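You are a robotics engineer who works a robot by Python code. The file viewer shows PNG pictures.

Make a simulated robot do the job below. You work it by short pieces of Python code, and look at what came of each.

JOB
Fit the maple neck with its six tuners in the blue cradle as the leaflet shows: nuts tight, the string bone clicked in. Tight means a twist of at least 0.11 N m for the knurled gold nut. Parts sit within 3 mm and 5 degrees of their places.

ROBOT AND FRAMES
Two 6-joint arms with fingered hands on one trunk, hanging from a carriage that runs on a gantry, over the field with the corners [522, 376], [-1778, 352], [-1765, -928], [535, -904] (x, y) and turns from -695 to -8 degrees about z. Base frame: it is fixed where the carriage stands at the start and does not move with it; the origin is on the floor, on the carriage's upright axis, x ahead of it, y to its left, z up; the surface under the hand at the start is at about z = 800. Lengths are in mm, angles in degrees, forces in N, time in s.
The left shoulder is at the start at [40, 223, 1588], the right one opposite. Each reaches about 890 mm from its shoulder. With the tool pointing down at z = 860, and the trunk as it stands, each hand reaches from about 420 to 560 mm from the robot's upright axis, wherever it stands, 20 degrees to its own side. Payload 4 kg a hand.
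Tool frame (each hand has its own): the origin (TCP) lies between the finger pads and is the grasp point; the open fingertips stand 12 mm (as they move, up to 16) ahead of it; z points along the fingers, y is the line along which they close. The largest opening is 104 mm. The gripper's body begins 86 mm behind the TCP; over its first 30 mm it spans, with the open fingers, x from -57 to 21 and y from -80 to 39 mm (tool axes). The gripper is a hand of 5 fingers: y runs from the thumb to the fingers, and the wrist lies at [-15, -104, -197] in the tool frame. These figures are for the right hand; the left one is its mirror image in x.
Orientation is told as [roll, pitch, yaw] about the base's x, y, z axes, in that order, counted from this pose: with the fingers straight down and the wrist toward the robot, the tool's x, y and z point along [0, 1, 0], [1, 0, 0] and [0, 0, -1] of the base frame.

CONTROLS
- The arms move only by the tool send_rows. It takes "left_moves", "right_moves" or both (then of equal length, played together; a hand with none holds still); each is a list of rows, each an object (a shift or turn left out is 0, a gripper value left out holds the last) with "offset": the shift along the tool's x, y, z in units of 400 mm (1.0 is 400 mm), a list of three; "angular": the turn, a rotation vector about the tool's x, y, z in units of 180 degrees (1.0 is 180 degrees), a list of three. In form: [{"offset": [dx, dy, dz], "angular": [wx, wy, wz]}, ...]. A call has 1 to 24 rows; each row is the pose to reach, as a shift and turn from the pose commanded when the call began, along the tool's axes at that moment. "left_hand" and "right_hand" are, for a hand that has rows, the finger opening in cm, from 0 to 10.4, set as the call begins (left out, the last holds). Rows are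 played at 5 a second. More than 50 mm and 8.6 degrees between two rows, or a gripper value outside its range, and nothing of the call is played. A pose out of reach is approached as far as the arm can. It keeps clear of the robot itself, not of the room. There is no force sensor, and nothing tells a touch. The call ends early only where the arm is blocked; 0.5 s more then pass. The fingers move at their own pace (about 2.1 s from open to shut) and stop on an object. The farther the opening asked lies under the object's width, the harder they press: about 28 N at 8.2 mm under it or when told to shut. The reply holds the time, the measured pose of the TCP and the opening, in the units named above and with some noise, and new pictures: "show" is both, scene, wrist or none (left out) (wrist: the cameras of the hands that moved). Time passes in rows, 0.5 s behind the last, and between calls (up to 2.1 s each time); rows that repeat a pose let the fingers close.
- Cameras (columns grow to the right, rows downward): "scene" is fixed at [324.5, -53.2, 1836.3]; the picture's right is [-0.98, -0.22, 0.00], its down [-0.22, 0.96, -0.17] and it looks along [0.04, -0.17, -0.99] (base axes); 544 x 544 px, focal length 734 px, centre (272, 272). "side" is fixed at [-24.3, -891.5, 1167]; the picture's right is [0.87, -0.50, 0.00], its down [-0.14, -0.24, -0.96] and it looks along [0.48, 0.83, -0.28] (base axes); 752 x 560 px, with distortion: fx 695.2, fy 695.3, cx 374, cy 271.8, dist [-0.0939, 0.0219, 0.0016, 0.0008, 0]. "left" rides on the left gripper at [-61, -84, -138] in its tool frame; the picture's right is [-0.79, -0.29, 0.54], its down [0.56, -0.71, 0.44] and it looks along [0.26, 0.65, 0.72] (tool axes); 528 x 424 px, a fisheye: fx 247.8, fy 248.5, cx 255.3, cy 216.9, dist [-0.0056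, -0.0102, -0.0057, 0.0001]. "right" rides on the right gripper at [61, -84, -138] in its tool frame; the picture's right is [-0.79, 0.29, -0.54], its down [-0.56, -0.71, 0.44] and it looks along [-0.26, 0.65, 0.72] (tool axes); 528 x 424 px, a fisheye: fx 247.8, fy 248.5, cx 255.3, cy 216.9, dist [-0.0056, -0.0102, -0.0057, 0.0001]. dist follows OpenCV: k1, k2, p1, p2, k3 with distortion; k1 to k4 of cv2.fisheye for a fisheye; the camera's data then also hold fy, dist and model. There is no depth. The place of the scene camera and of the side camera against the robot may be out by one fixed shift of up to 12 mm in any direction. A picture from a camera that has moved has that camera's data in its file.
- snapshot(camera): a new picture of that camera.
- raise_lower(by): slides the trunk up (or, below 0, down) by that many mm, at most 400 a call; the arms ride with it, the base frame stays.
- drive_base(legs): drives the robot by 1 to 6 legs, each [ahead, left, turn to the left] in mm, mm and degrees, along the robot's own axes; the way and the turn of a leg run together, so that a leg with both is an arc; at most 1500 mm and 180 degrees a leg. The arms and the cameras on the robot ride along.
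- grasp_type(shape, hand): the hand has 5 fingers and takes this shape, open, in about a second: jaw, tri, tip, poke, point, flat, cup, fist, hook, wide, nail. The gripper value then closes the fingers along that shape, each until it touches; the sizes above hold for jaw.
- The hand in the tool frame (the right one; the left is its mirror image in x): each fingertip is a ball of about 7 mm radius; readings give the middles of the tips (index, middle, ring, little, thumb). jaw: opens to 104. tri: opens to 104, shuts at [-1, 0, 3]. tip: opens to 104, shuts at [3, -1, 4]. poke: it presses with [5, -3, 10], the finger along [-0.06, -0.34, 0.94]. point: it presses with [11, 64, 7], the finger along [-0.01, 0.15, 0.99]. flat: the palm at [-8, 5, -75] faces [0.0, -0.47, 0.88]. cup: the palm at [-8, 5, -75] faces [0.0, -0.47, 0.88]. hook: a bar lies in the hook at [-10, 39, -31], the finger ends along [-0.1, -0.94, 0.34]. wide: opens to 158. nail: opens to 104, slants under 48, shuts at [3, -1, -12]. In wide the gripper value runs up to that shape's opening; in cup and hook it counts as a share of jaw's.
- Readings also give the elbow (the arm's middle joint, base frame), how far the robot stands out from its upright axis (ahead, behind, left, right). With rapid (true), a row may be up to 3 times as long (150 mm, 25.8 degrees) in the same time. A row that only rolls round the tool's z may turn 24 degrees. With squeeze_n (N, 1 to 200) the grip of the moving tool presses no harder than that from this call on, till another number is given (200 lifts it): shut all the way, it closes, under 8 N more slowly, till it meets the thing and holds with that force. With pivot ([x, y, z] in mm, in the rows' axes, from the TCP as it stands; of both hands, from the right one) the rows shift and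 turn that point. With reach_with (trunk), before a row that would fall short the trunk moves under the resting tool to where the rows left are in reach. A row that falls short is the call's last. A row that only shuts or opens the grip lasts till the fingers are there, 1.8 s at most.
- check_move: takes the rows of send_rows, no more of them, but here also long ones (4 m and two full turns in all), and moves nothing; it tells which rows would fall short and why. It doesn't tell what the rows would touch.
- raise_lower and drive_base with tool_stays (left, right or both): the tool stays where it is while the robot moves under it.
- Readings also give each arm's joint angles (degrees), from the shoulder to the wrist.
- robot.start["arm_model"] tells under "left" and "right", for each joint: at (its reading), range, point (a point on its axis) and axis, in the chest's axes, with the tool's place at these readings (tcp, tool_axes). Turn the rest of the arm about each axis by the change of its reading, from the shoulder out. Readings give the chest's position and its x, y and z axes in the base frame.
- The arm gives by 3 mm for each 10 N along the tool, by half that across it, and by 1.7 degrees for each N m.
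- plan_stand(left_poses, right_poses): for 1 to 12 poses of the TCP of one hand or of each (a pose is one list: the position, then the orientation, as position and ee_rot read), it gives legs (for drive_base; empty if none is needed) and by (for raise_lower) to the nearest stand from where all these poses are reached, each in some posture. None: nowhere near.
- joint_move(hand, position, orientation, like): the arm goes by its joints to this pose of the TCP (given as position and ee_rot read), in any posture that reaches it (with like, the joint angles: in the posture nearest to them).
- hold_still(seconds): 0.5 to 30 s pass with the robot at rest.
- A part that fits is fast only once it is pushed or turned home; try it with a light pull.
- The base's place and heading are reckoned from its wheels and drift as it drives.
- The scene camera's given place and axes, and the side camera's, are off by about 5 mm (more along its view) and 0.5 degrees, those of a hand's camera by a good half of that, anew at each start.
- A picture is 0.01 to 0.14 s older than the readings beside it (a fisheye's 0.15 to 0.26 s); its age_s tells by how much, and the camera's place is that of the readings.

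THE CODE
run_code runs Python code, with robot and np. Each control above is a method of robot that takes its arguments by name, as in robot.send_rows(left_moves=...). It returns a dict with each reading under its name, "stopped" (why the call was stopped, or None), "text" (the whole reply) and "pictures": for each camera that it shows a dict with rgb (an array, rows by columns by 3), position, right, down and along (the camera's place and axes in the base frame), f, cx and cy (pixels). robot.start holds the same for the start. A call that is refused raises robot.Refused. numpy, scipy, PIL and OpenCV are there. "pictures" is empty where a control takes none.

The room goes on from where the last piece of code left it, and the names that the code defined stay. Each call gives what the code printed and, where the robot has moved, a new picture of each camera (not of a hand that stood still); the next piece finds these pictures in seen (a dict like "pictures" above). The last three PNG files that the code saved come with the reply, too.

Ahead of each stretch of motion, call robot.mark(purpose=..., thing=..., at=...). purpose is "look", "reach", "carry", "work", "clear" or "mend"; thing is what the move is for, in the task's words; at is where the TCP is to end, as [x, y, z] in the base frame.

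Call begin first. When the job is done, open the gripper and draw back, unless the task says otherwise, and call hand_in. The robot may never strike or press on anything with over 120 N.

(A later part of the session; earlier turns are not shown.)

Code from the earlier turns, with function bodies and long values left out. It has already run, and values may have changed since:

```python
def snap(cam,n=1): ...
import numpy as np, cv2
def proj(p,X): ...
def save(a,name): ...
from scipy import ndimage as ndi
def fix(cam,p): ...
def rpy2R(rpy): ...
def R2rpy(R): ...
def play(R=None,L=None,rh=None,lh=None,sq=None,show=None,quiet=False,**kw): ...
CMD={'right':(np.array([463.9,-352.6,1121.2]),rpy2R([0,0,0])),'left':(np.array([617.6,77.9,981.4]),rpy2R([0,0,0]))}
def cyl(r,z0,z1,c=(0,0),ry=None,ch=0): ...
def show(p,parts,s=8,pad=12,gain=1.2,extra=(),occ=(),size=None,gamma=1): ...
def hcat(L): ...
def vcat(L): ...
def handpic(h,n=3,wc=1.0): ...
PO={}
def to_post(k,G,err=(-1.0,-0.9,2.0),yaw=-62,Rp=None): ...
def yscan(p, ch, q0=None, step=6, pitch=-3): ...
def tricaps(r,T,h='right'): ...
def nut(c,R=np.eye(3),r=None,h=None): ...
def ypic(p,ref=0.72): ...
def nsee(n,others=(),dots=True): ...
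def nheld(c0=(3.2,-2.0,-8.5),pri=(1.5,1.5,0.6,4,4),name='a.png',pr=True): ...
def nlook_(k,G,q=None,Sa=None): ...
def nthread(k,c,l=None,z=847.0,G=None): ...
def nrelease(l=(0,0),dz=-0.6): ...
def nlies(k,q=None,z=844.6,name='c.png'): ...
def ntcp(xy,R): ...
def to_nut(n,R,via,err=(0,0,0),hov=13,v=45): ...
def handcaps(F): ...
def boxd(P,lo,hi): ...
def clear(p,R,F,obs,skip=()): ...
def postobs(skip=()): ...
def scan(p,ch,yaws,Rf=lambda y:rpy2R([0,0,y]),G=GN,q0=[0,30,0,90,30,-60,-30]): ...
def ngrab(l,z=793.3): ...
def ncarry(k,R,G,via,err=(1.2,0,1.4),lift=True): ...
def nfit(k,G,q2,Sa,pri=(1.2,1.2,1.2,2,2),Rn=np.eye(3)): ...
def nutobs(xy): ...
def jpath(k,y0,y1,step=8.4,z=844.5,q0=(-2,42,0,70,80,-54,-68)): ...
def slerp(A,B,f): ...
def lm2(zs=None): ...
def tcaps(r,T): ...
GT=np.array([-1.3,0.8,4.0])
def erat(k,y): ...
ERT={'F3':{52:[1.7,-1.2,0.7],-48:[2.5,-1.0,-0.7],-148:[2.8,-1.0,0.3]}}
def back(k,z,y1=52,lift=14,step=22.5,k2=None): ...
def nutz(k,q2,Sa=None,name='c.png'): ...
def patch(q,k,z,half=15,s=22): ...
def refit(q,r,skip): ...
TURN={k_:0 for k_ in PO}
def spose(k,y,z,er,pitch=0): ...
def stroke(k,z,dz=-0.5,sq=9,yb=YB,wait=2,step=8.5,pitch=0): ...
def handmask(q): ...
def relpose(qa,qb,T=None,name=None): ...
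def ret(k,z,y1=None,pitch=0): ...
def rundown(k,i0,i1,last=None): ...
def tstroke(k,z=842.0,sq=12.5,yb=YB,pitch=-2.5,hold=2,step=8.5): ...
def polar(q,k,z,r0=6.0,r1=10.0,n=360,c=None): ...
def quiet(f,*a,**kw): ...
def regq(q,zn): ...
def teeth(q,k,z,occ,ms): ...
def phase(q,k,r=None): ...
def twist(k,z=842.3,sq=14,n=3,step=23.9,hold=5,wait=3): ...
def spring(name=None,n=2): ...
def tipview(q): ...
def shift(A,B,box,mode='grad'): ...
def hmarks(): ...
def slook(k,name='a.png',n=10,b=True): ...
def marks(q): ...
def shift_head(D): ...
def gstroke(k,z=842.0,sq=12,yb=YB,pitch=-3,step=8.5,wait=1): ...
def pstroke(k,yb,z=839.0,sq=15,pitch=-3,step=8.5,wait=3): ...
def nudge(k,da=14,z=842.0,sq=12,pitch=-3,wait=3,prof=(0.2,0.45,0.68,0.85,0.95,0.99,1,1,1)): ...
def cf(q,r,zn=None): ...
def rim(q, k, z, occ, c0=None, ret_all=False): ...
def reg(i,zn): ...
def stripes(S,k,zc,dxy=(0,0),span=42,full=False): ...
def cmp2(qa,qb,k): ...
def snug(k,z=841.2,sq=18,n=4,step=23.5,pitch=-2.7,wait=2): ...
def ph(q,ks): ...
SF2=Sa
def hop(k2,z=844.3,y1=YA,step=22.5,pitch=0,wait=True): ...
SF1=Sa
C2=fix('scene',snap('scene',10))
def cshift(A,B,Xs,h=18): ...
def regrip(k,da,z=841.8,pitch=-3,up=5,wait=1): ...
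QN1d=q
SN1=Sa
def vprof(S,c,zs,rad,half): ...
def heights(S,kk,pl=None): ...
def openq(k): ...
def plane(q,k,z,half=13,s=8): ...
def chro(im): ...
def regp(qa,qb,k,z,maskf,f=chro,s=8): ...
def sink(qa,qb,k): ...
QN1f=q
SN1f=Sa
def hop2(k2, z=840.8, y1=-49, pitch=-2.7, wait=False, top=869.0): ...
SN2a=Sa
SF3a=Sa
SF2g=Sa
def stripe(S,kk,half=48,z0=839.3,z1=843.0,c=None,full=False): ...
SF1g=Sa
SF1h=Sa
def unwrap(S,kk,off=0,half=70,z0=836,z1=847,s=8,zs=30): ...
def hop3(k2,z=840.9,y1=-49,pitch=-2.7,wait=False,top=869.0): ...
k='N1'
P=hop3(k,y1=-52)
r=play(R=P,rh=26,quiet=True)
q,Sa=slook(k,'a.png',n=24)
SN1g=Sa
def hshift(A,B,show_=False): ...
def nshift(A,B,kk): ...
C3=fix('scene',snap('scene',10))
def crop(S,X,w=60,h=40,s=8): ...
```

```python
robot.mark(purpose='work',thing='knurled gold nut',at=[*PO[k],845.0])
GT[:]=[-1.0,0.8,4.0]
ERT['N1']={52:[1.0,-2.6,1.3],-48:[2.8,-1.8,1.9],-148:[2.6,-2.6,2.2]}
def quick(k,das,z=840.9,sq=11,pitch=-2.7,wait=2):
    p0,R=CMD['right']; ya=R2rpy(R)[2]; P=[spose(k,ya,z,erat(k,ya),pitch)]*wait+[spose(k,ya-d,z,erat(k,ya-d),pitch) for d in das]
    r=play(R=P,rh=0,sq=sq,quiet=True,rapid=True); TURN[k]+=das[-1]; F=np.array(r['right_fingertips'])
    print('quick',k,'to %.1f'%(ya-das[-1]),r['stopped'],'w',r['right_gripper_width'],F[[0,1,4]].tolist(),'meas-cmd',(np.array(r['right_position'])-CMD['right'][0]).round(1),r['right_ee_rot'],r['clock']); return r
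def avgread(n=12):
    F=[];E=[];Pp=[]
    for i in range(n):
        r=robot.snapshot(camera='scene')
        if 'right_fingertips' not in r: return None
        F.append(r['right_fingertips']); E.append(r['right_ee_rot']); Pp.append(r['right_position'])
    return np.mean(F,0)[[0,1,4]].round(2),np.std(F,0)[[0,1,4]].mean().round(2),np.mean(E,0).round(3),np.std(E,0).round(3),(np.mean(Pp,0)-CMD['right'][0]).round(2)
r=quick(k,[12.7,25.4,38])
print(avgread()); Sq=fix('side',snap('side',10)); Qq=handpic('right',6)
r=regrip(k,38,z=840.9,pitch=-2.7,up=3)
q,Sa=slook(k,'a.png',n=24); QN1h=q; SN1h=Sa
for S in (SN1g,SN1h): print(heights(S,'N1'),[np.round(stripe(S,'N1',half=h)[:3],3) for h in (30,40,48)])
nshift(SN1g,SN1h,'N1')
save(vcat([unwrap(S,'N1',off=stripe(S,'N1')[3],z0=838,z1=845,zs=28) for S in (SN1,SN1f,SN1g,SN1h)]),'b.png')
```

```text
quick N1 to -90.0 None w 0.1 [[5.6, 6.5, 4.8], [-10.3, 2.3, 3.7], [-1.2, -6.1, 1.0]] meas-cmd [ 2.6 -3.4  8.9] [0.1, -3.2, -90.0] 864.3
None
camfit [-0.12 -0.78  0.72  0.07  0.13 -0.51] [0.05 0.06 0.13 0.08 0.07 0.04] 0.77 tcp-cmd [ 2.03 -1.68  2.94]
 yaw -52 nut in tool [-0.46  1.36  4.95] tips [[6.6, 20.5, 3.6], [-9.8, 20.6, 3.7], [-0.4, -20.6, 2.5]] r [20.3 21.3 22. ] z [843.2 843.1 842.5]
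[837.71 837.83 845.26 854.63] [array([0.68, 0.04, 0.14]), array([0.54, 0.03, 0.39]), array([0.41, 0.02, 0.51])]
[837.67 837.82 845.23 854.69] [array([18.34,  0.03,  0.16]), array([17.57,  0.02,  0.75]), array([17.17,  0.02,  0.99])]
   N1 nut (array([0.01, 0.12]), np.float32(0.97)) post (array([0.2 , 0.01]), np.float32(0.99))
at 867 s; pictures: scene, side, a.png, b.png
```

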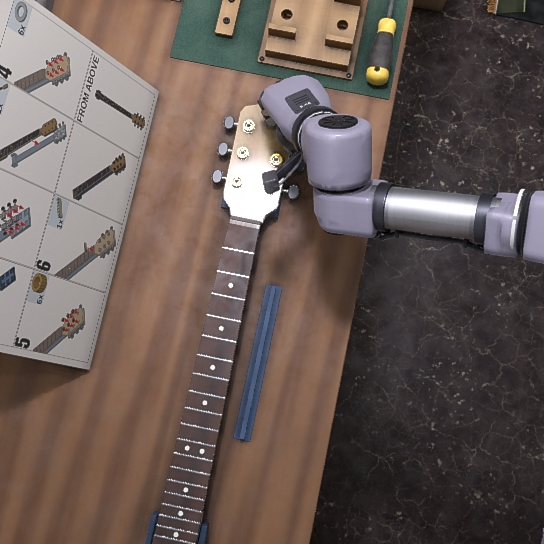

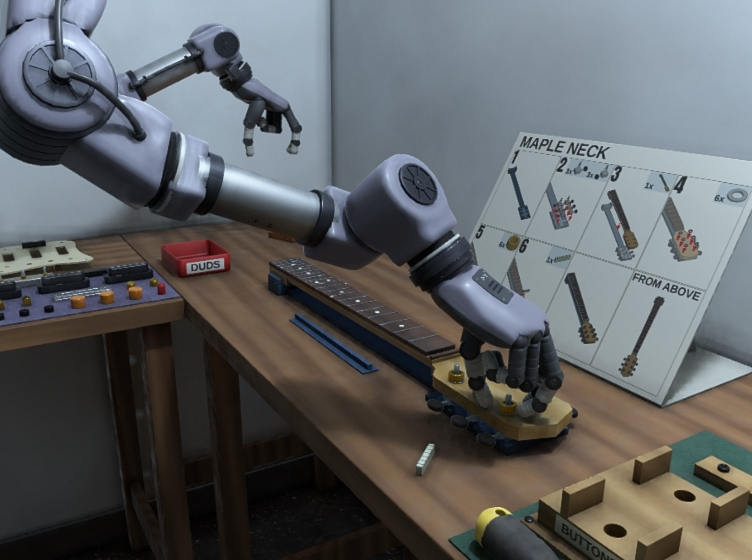

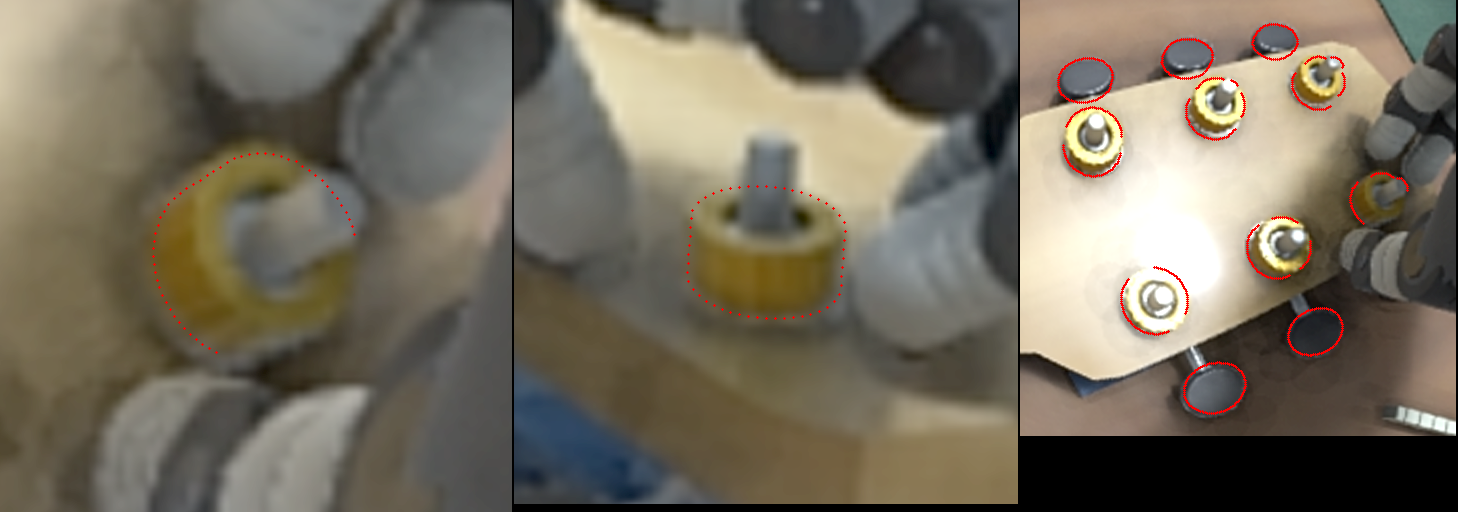

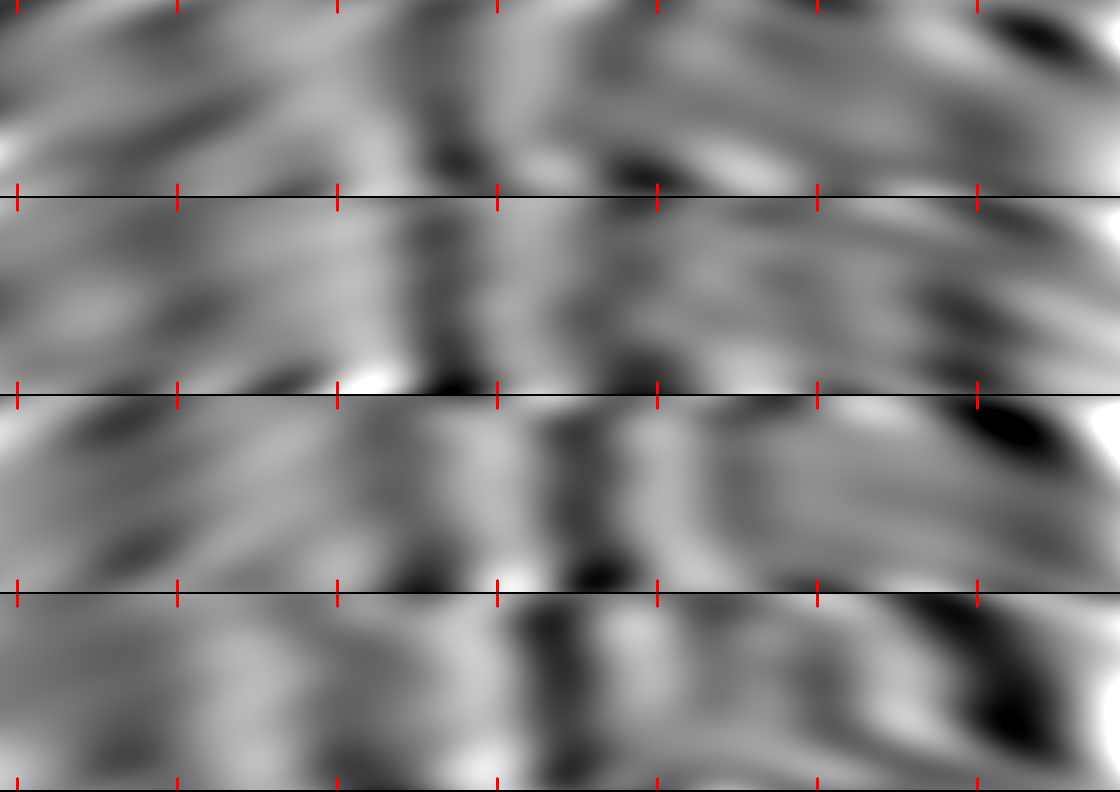

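```python
GT[:]=[-1.5,0.8,4.0]
ERT['N1']={52:[1.0,-2.6,1.3],-48:[2.4,-1.8,2.3],-148:[2.6,-2.6,2.4]}
r=nudge(k,da=14,z=841.3,sq=8,pitch=-2.7,wait=2,prof=(0.4,0.9,1))
Sq=fix('side',snap('side',10)); Qq=handpic('right',6)
r=regrip(k,14,z=841.3,pitch=-2.7,up=0.5)
q,Sa=slook(k,'a.png',n=24); QN1i=q; SN1i=Sa
for S in (SN1g,SN1h,SN1i): print(heights(S,'N1'),[np.round(stripe(S,'N1',half=h)[:3],3) for h in (30,40,48)])
nshift(SN1h,SN1i,'N1')
save(vcat([unwrap(S,'N1',off=stripe(S,'N1')[3],z0=838,z1=845,zs=28) for S in (SN1f,SN1g,SN1h,SN1i)]),'b.png')
save(hcat([show(Sq,[cyl(3,853.8,853.9,PO['N1'])],s=12,size=56,gamma=0.6),show(Qq,[cyl(3,844.8,844.9,PO['N1'])],s=10,size=64,gamma=0.6)]),'c.png')
```

```text
nudge N1 to -66.0 None w 0.1 [[5.8, 9.3, 5.2], [-9.6, 6.8, 3.2], [0.0, -7.6, 3.4]] meas-cmd [1.1 0.2 2.9] [0.2, -2.5, -66.2]
camfit [-0.04 -0.96 -0.6   0.05  0.19 -0.63] [0.05 0.06 0.13 0.08 0.07 0.04] 0.79 tcp-cmd [ 0.84 -2.46  1.44]
 yaw -53 nut in tool [0.17 1.31 3.45] tips [[6.0, 19.8, 4.1], [-9.9, 21.1, 4.0], [-1.2, -23.5, 3.8]] r [19.4 22.2 24.8] z [841.1 841.4 839.6]
[837.71 837.83 845.26 854.63] [array([0.68, 0.04, 0.14]), array([0.54, 0.03, 0.39]), array([0.41, 0.02, 0.51])]
[837.67 837.82 845.23 854.69] [array([18.34,  0.03,  0.16]), array([17.57,  0.02,  0.75]), array([17.17,  0.02,  0.99])]
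[837.63 837.72 845.2  854.55] [array([17.1 ,  0.02,  0.18]), array([16.54,  0.02,  0.54]), array([16.14,  0.02,  0.67])]
   N1 nut (array([0.31, 0.05]), np.float32(0.95)) post (array([0.25, 0.23]), np.float32(0.98))
at 871 s; pictures: scene, side, a.png, b.png, c.png
```

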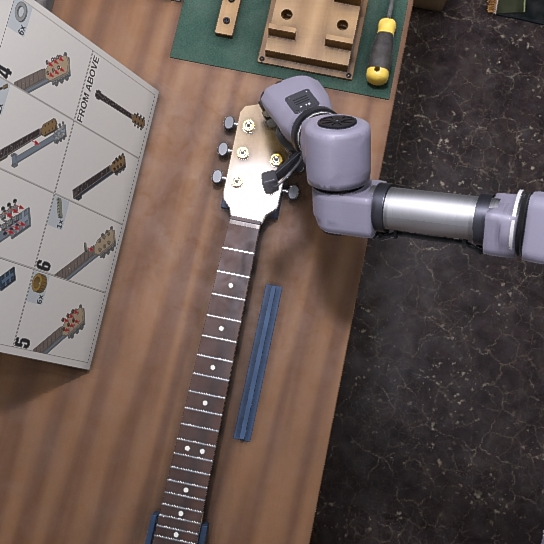

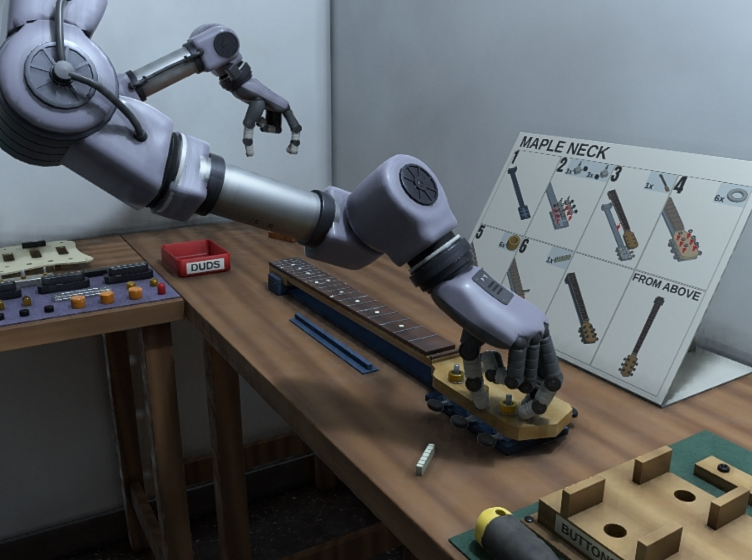

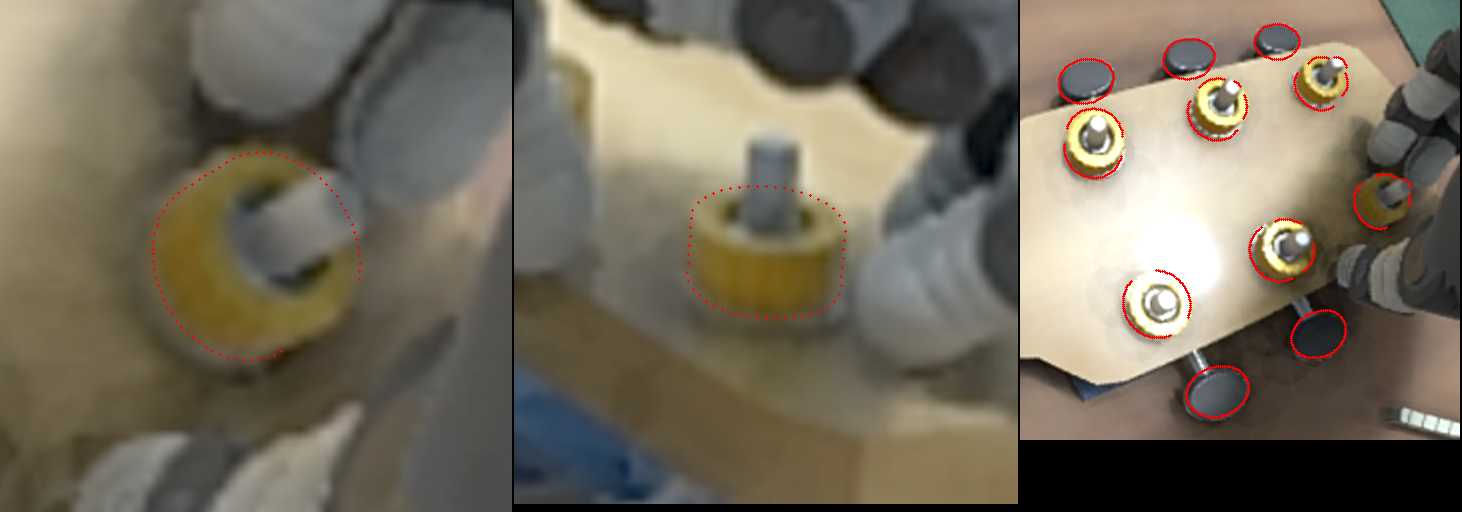

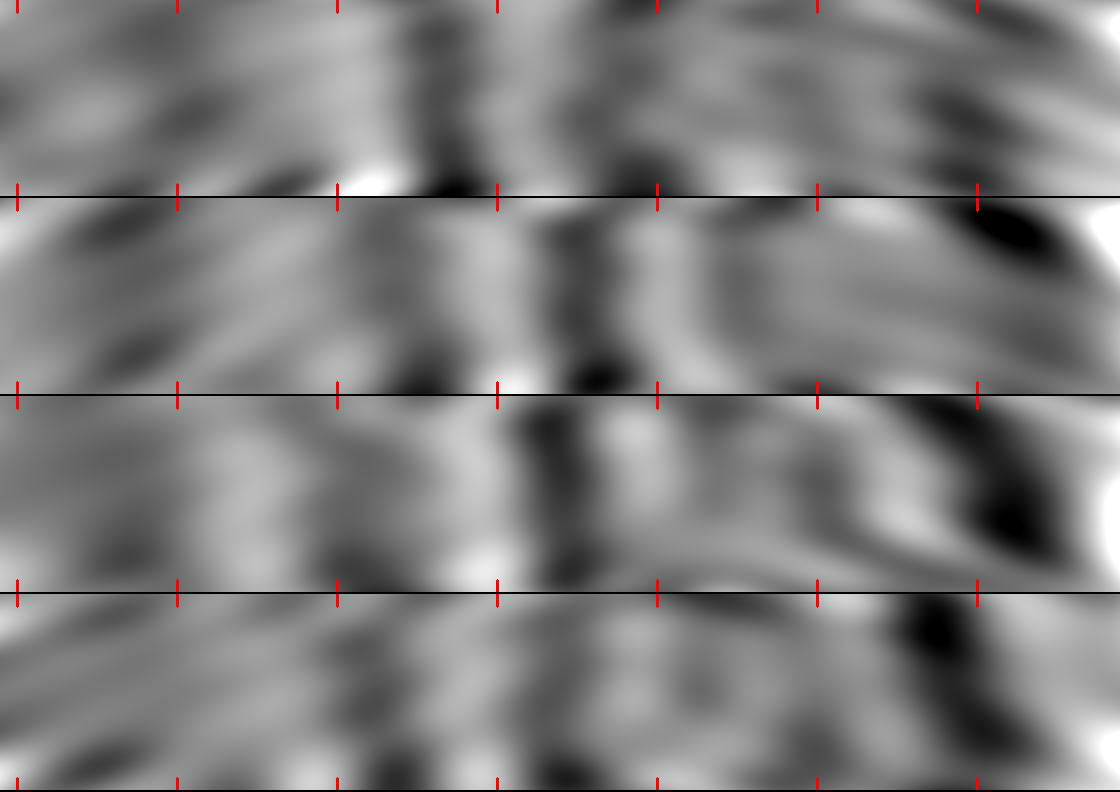

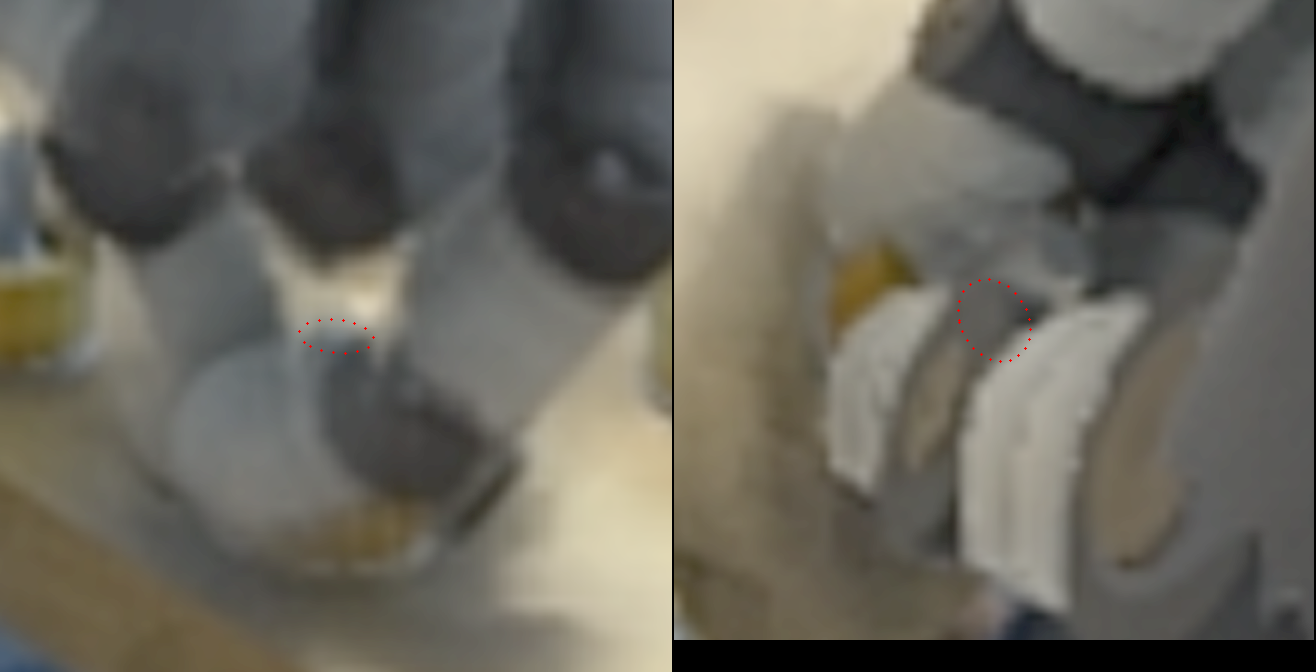

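```python
def sph_(S,kk):
    v=[stripe(S,kk,half=h) for h in (30,36,42)]; z=np.mean([a[1]*np.exp(1j*np.radians(a[0]*18)) for a in v]); return round((np.degrees(np.angle(z))/18)%20,1),round(abs(z),3),round(v[0][2],2)
HIST={kk:[] for kk in PO}
def readk(k,name='a.png'):
    q,Sa=slook(k,name,n=24); s=sph_(Sa,k); HIST[k].append((s,Sa,q,TURN[k])); print('  stripe',k,[h[0] for h in HIST[k]]); return q,Sa
HIST['N1']=[(sph_(S,'N1'),S,None,0) for S in (SN1g,SN1h,SN1i)]
print('closed picture: hand-cmd z',Qq['T'][0].round(1),'now cmd',CMD['right'][0].round(1))
GT[:]=[-1.2,0.8,4.0]
ERT['N1']={52:[1.0,-2.6,1.3],-48:[1.8,-2.2,2.0],-148:[2.2,-2.6,2.4]}
robot.mark(purpose='work',thing='knurled gold nut',at=[*PO[k],845.0])
r=snug(k,z=840.2,sq=14,n=4,step=22.5)
Sq=fix('side',snap('side',6)); Qq=handpic('right',4)
r=regrip(k,91,z=841.0,pitch=-2.7,up=4)
q,Sa=readk(k); nshift(SN1i,Sa,'N1')
save(hcat([show(Sq,[cyl(3,853.8,853.9,PO['N1'])],s=12,size=56,gamma=0.6),show(Qq,[cyl(3,844.8,844.9,PO['N1'])],s=10,size=64,gamma=0.6)]),'c.png')
```

```text
closed picture: hand-cmd z [ 398.1 -414.5  845.9] now cmd [ 396.6 -415.   843. ]
snug N1 to -143.0 None w 7.5 [[4.8, -3.9, 0.8], [-9.7, 9.8, 4.7], [-5.0, -4.8, -1.4]] meas-cmd [ 5.4 -4.4  4.4] [0.5, -3.1, -143.0] 873.0
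camfit [ 0.57 -0.79  0.37 -0.19  0.22 -0.13] [0.05 0.06 0.12 0.08 0.07 0.04] 0.75 tcp-cmd [ 2.02 -2.33  2.99]
 yaw -52 nut in tool [-1.26  0.54  4.97] tips [[7.1, 19.6, 3.5], [-10.0, 20.0, 4.4], [-0.1, -21.2, 2.4]] r [20.7 21.3 21.9] z [843.3 842.6 842.5]
  stripe N1 [(np.float64(0.6), np.float64(0.031), np.float64(0.14)), (np.float64(17.9), np.float64(0.029), np.float64(0.16)), (np.float64(16.8), np.float64(0.021), np.float64(0.18)), (np.float64(7.5), np.float64(0.023), np.float64(0.26))]
   N1 nut (array([-0.99, -0.12]), np.float32(0.92)) post (array([-1. , -0.4]), np.float32(0.98))
at 879 s; pictures: scene, side, a.png, c.png
```

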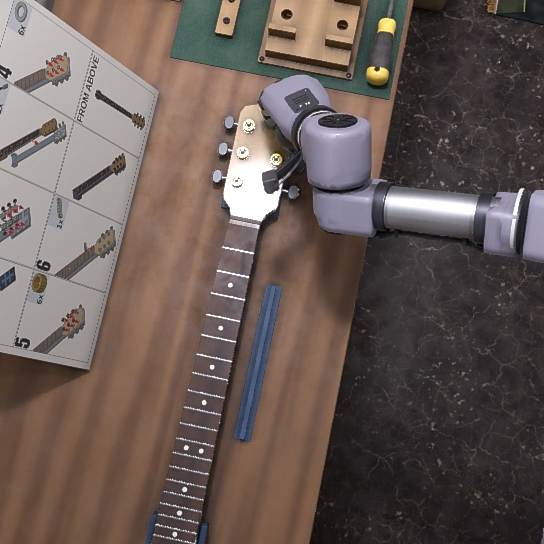

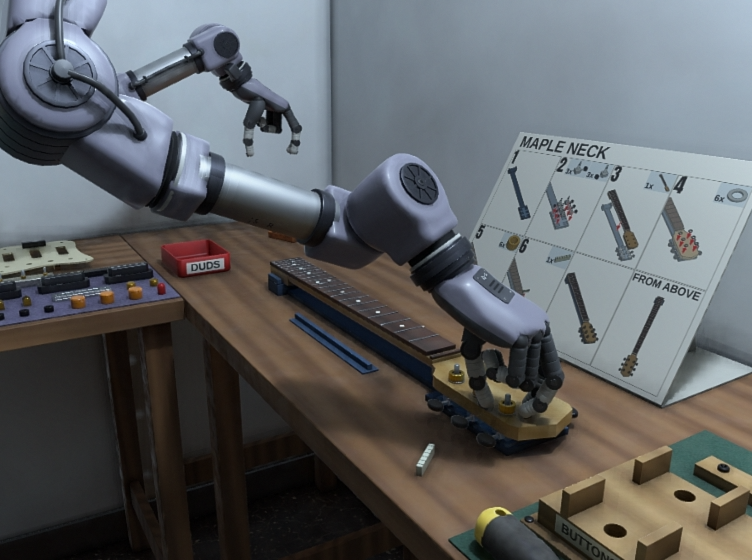

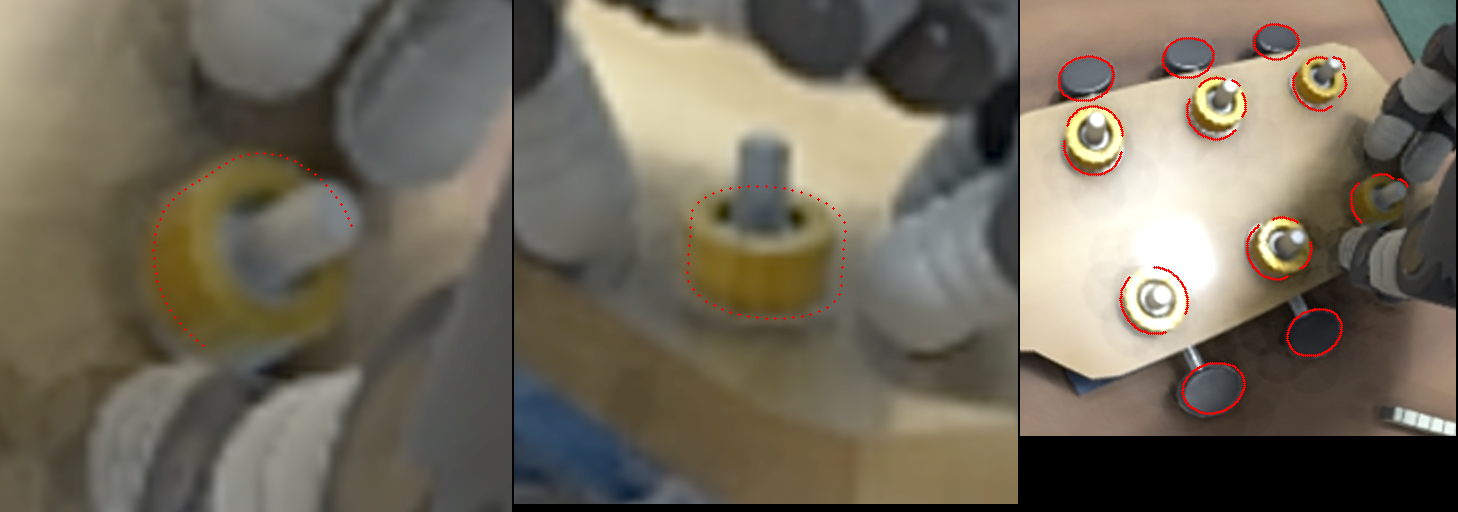

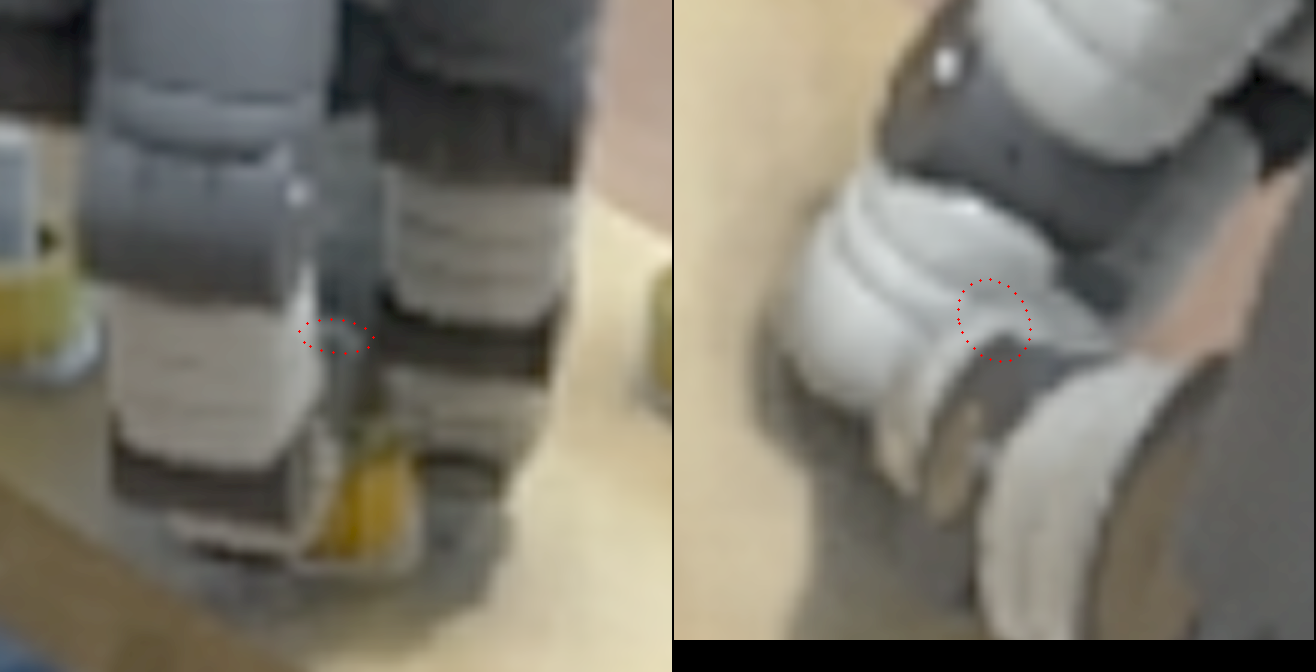

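```python
GT[:]=[-0.6,0.8,4.0]
r=snug(k,z=840.2,sq=15,n=4,step=23.5)
k='F1'; ERT['F1']={52:[2.2,-2.3,0.8],-48:[2.4,-2.5,1.6],-148:[2.8,-2.0,1.6]}
P=hop2(k,z=841.0,wait=True); r=play(R=P,rh=26,quiet=True); print(r['stopped'],r['right_ee_rot'],np.array(r['right_position'])-CMD['right'][0])
HIST['F1']=[(sph_(S,'F1'),S,None,0) for S in (SF1,SF1g)]
q,Sa=readk(k); print('N1 from here',sph_(Sa,'N1'),'earlier',sph_(SF1g,'N1'))
```

```text
snug N1 to -147.0 None w 0.2 [[5.8, 3.3, 3.4], [-10.1, 10.1, 6.4], [0.2, -1.4, 0.2]] meas-cmd [ 6.2 -0.6  6.3] [0.1, -2.3, -146.8] 883.2
None [-0.1, -2.5, -49.3] [ 1.84 -2.45  3.54]
camfit [-0.12 -0.94 -0.63 -0.19  0.2  -0.16] [0.05 0.05 0.1  0.08 0.06 0.04] 0.78 tcp-cmd [ 1.34 -2.71  1.66]
 yaw -49 nut in tool [0.37 1.33 4.09] tips [[7.6, 20.1, 4.2], [-9.9, 21.6, 4.5], [-0.3, -21.2, 2.8]] r [20.1 22.7 22.6] z [841.7 841.6 841.3]
  stripe F1 [(np.float64(4.1), np.float64(0.038), np.float64(0.12)), (np.float64(18.6), np.float64(0.026), np.float64(0.31)), (np.float64(6.6), np.float64(0.032), np.float64(0.23))]
N1 from here (np.float64(9.7), np.float64(0.005), np.float64(0.58)) earlier (np.float64(2.5), np.float64(0.012), np.float64(0.28))
at 888 s; pictures: scene, right, side, a.png
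```

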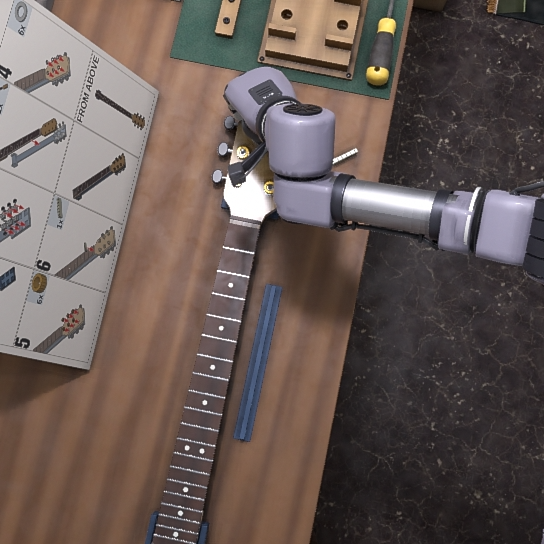

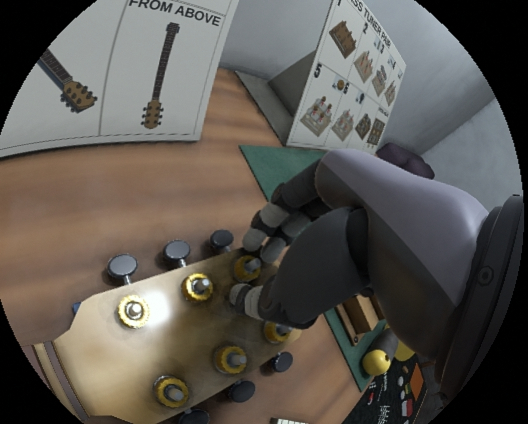

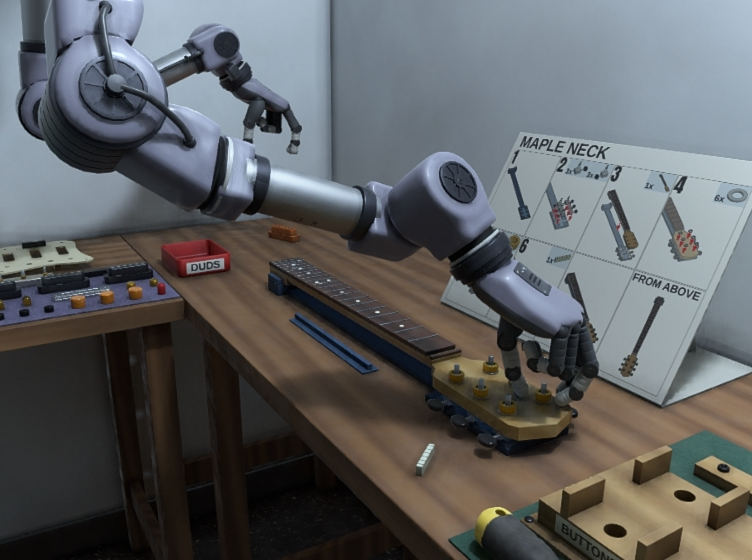

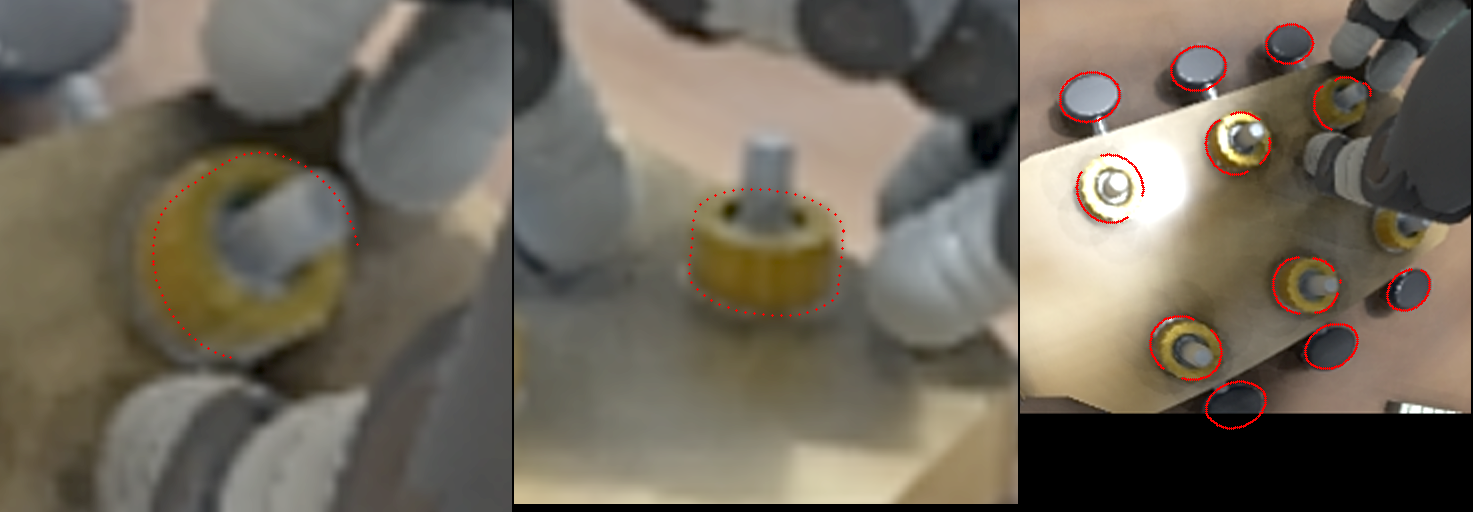

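```python
PO['F1']=PO['F1']+[0.5,0.7]
ERT['F1']={52:[2.2,-2.3,0.8],-48:[1.7,-2.7,1.6],-148:[2.6,-2.0,1.6]}
robot.mark(purpose='work',thing='knurled gold nut',at=[*PO[k],845.0])
def again(k,sq=15,step=23.25,z=840.3):
    y0=R2rpy(CMD['right'][1])[2]; r=snug(k,z=z,sq=sq,n=4,step=step); y1=R2rpy(CMD['right'][1])[2]
    r=regrip(k,y0-y1,z=841.0,pitch=-2.7,up=4); Sb=HIST[k][-1][1]; q,Sa=readk(k); nshift(Sb,Sa,k); return q,Sa
q,Sa=again(k)
```

```text
snug F1 to -143.0 None w 0.1 [[6.6, 10.3, 6.2], [-10.4, 11.9, 4.9], [-0.9, -11.1, 3.6]] meas-cmd [ 4.4 -0.7  4.1] [0.3, -2.7, -143.3] 889.4
camfit [ 1.32 -0.75  0.12 -0.2   0.15 -0.08] [0.05 0.05 0.1  0.08 0.07 0.04] 0.74 tcp-cmd [ 3.25 -2.53  2.25]
 yaw -49 nut in tool [-1.84 -0.14  4.62] tips [[6.7, 19.6, 4.2], [-10.0, 20.7, 4.1], [-0.3, -20.8, 2.7]] r [21.5 22.3 20.8] z [842.4 842.7 841.8]
  stripe F1 [(np.float64(4.1), np.float64(0.038), np.float64(0.12)), (np.float64(18.6), np.float64(0.026), np.float64(0.31)), (np.float64(6.6), np.float64(0.032), np.float64(0.23)), (np.float64(13.7), np.float64(0.033), np.float64(0.14))]
   F1 nut (array([0.19, 0.44]), np.float32(0.96)) post (array([0.21, 0.59]), np.float32(0.98))
at 893 s; pictures: scene, side, a.png
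```

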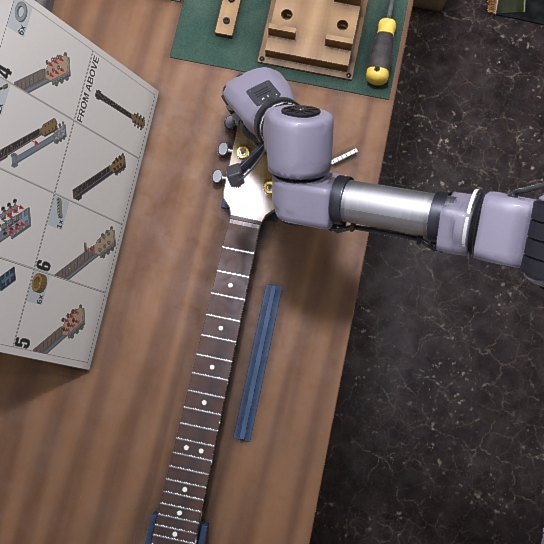

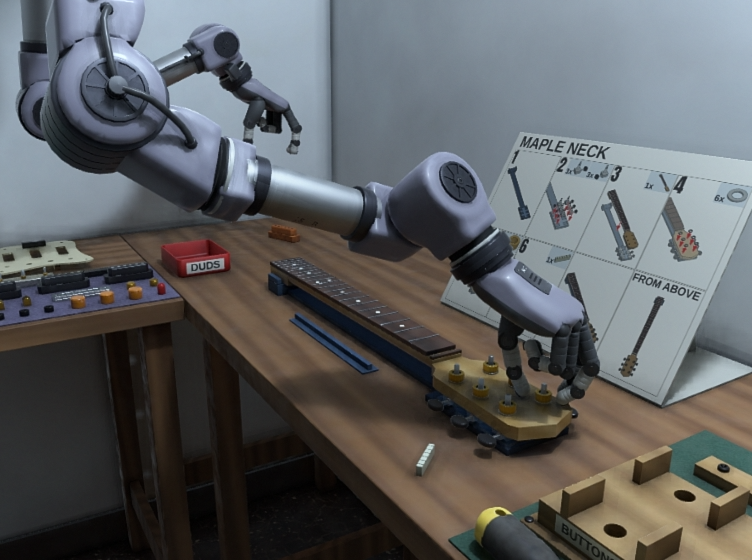

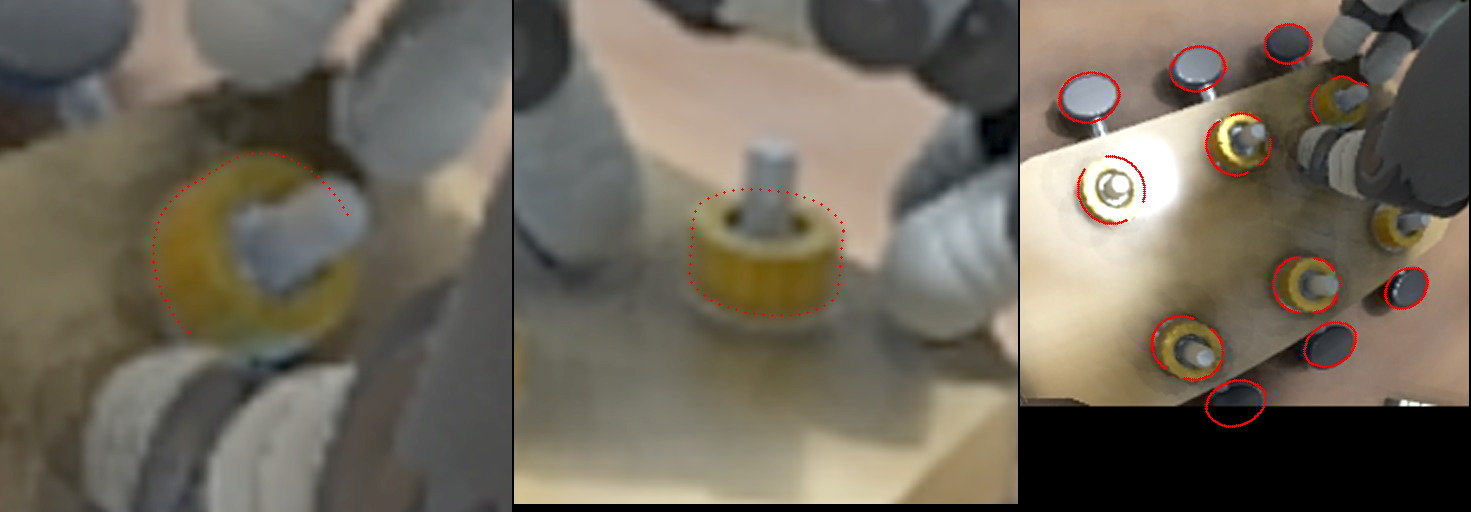

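```python
PO['F1']=PO['F1']-[0.2,0.3]
ERT['F1']={52:[2.2,-2.3,0.8],-48:[2.6,-2.6,1.9],-148:[2.6,-1.8,1.8]}
q,Sa=again(k)
```

```text
snug F1 to -143.0 None w 0.1 [[5.7, 3.6, 3.7], [-10.8, 12.6, 4.4], [0.8, -7.1, 4.2]] meas-cmd [ 6.8 -7.8  5.1] [0.6, -2.5, -143.1] 894.8
camfit [ 1.05 -0.73  0.25 -0.32 -0.16 -0.08] [0.05 0.05 0.1  0.08 0.06 0.04] 0.75 tcp-cmd [ 2.99 -3.    3.23]
 yaw -49 nut in tool [-0.61  0.14  5.31] tips [[6.7, 19.7, 3.5], [-10.6, 20.3, 3.9], [-0.7, -21.0, 3.5]] r [20.8 22.4 21.2] z [843.9 843.5 841.6]
  stripe F1 [(np.float64(4.1), np.float64(0.038), np.float64(0.12)), (np.float64(18.6), np.float64(0.026), np.float64(0.31)), (np.float64(6.6), np.float64(0.032), np.float64(0.23)), (np.float64(13.7), np.float64(0.033), np.float64(0.14)), (np.float64(17.9), np.float64(0.033), np.float64(0.28))]
   F1 nut (array([-0.64, -0.23]), np.float32(0.97)) post (array([-0.57, -0.51]), np.float32(0.98))
at 899 s; pictures: scene, side, a.png
```

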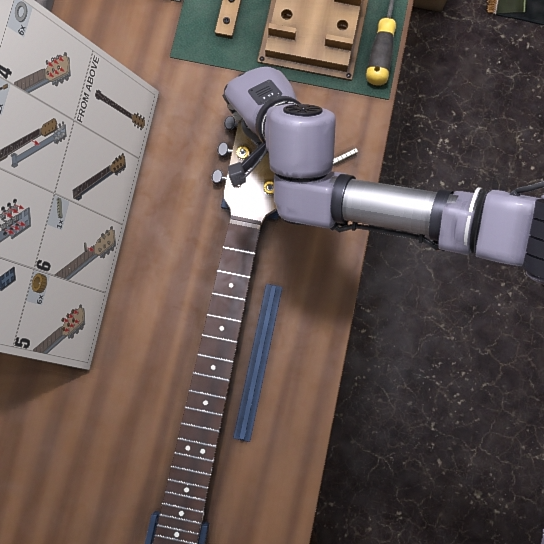

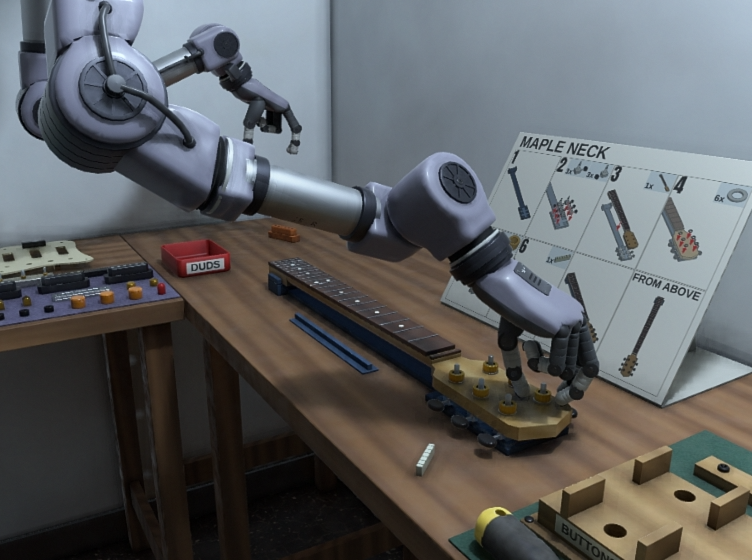

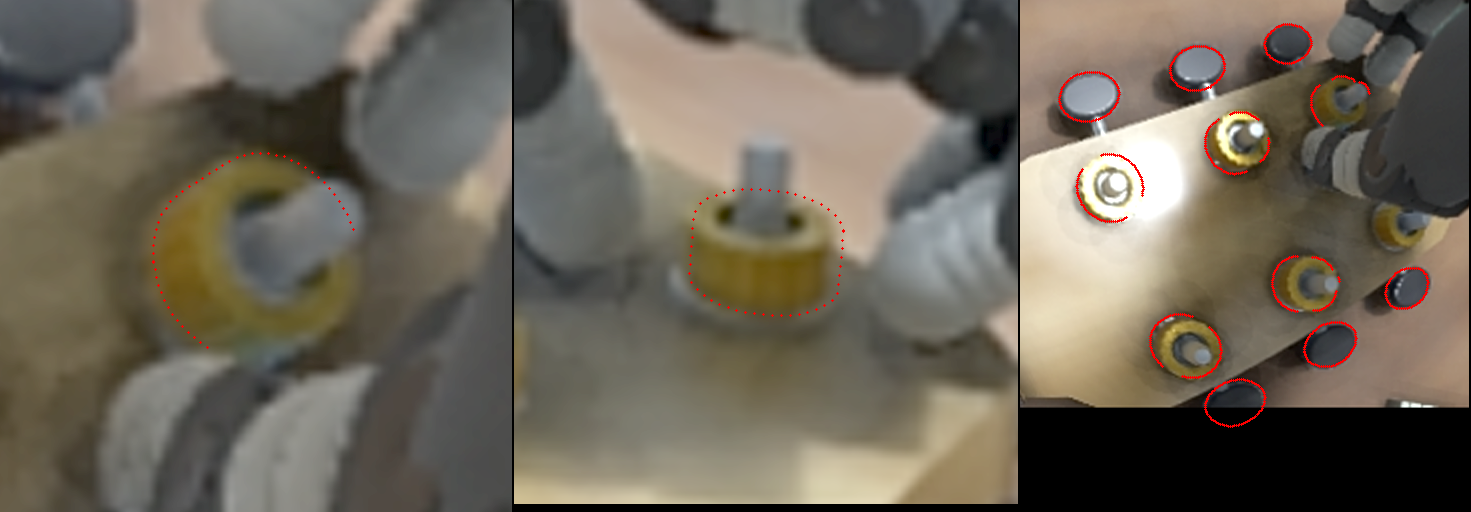

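```python
ERT['F1']={52:[2.2,-2.3,0.8],-48:[2.7,-2.8,2.3],-148:[2.6,-2.2,2.0]}
q,Sa=again(k,sq=14)
```

```text
snug F1 to -143.0 None w 4.7 [[6.3, 9.8, 3.7], [-9.9, 9.6, 6.6], [-0.1, -8.1, 0.8]] meas-cmd [ 5.  -0.6  6.5] [0.2, -2.5, -143.1] 900.4
camfit [ 0.47 -1.38  0.25 -0.04  0.12 -0.03] [0.05 0.05 0.11 0.08 0.07 0.04] 0.76 tcp-cmd [ 2.74 -3.22  2.22]
 yaw -49 nut in tool [-0.35  0.45  3.91] tips [[6.7, 20.2, 2.7], [-9.9, 19.4, 4.1], [-0.1, -21.1, 2.4]] r [20.9 21.2 21.6] z [843.1 841.7 841.5]
  stripe F1 [(np.float64(4.1), np.float64(0.038), np.float64(0.12)), (np.float64(18.6), np.float64(0.026), np.float64(0.31)), (np.float64(6.6), np.float64(0.032), np.float64(0.23)), (np.float64(13.7), np.float64(0.033), np.float64(0.14)), (np.float64(17.9), np.float64(0.033), np.float64(0.28)), (np.float64(5.1), np.float64(0.04), np.float64(0.12))]
   F1 nut (array([0.96, 0.2 ]), np.float32(0.94)) post (array([0.78, 0.47]), np.float32(0.97))
at 907 s; pictures: scene, right, side, a.png
```

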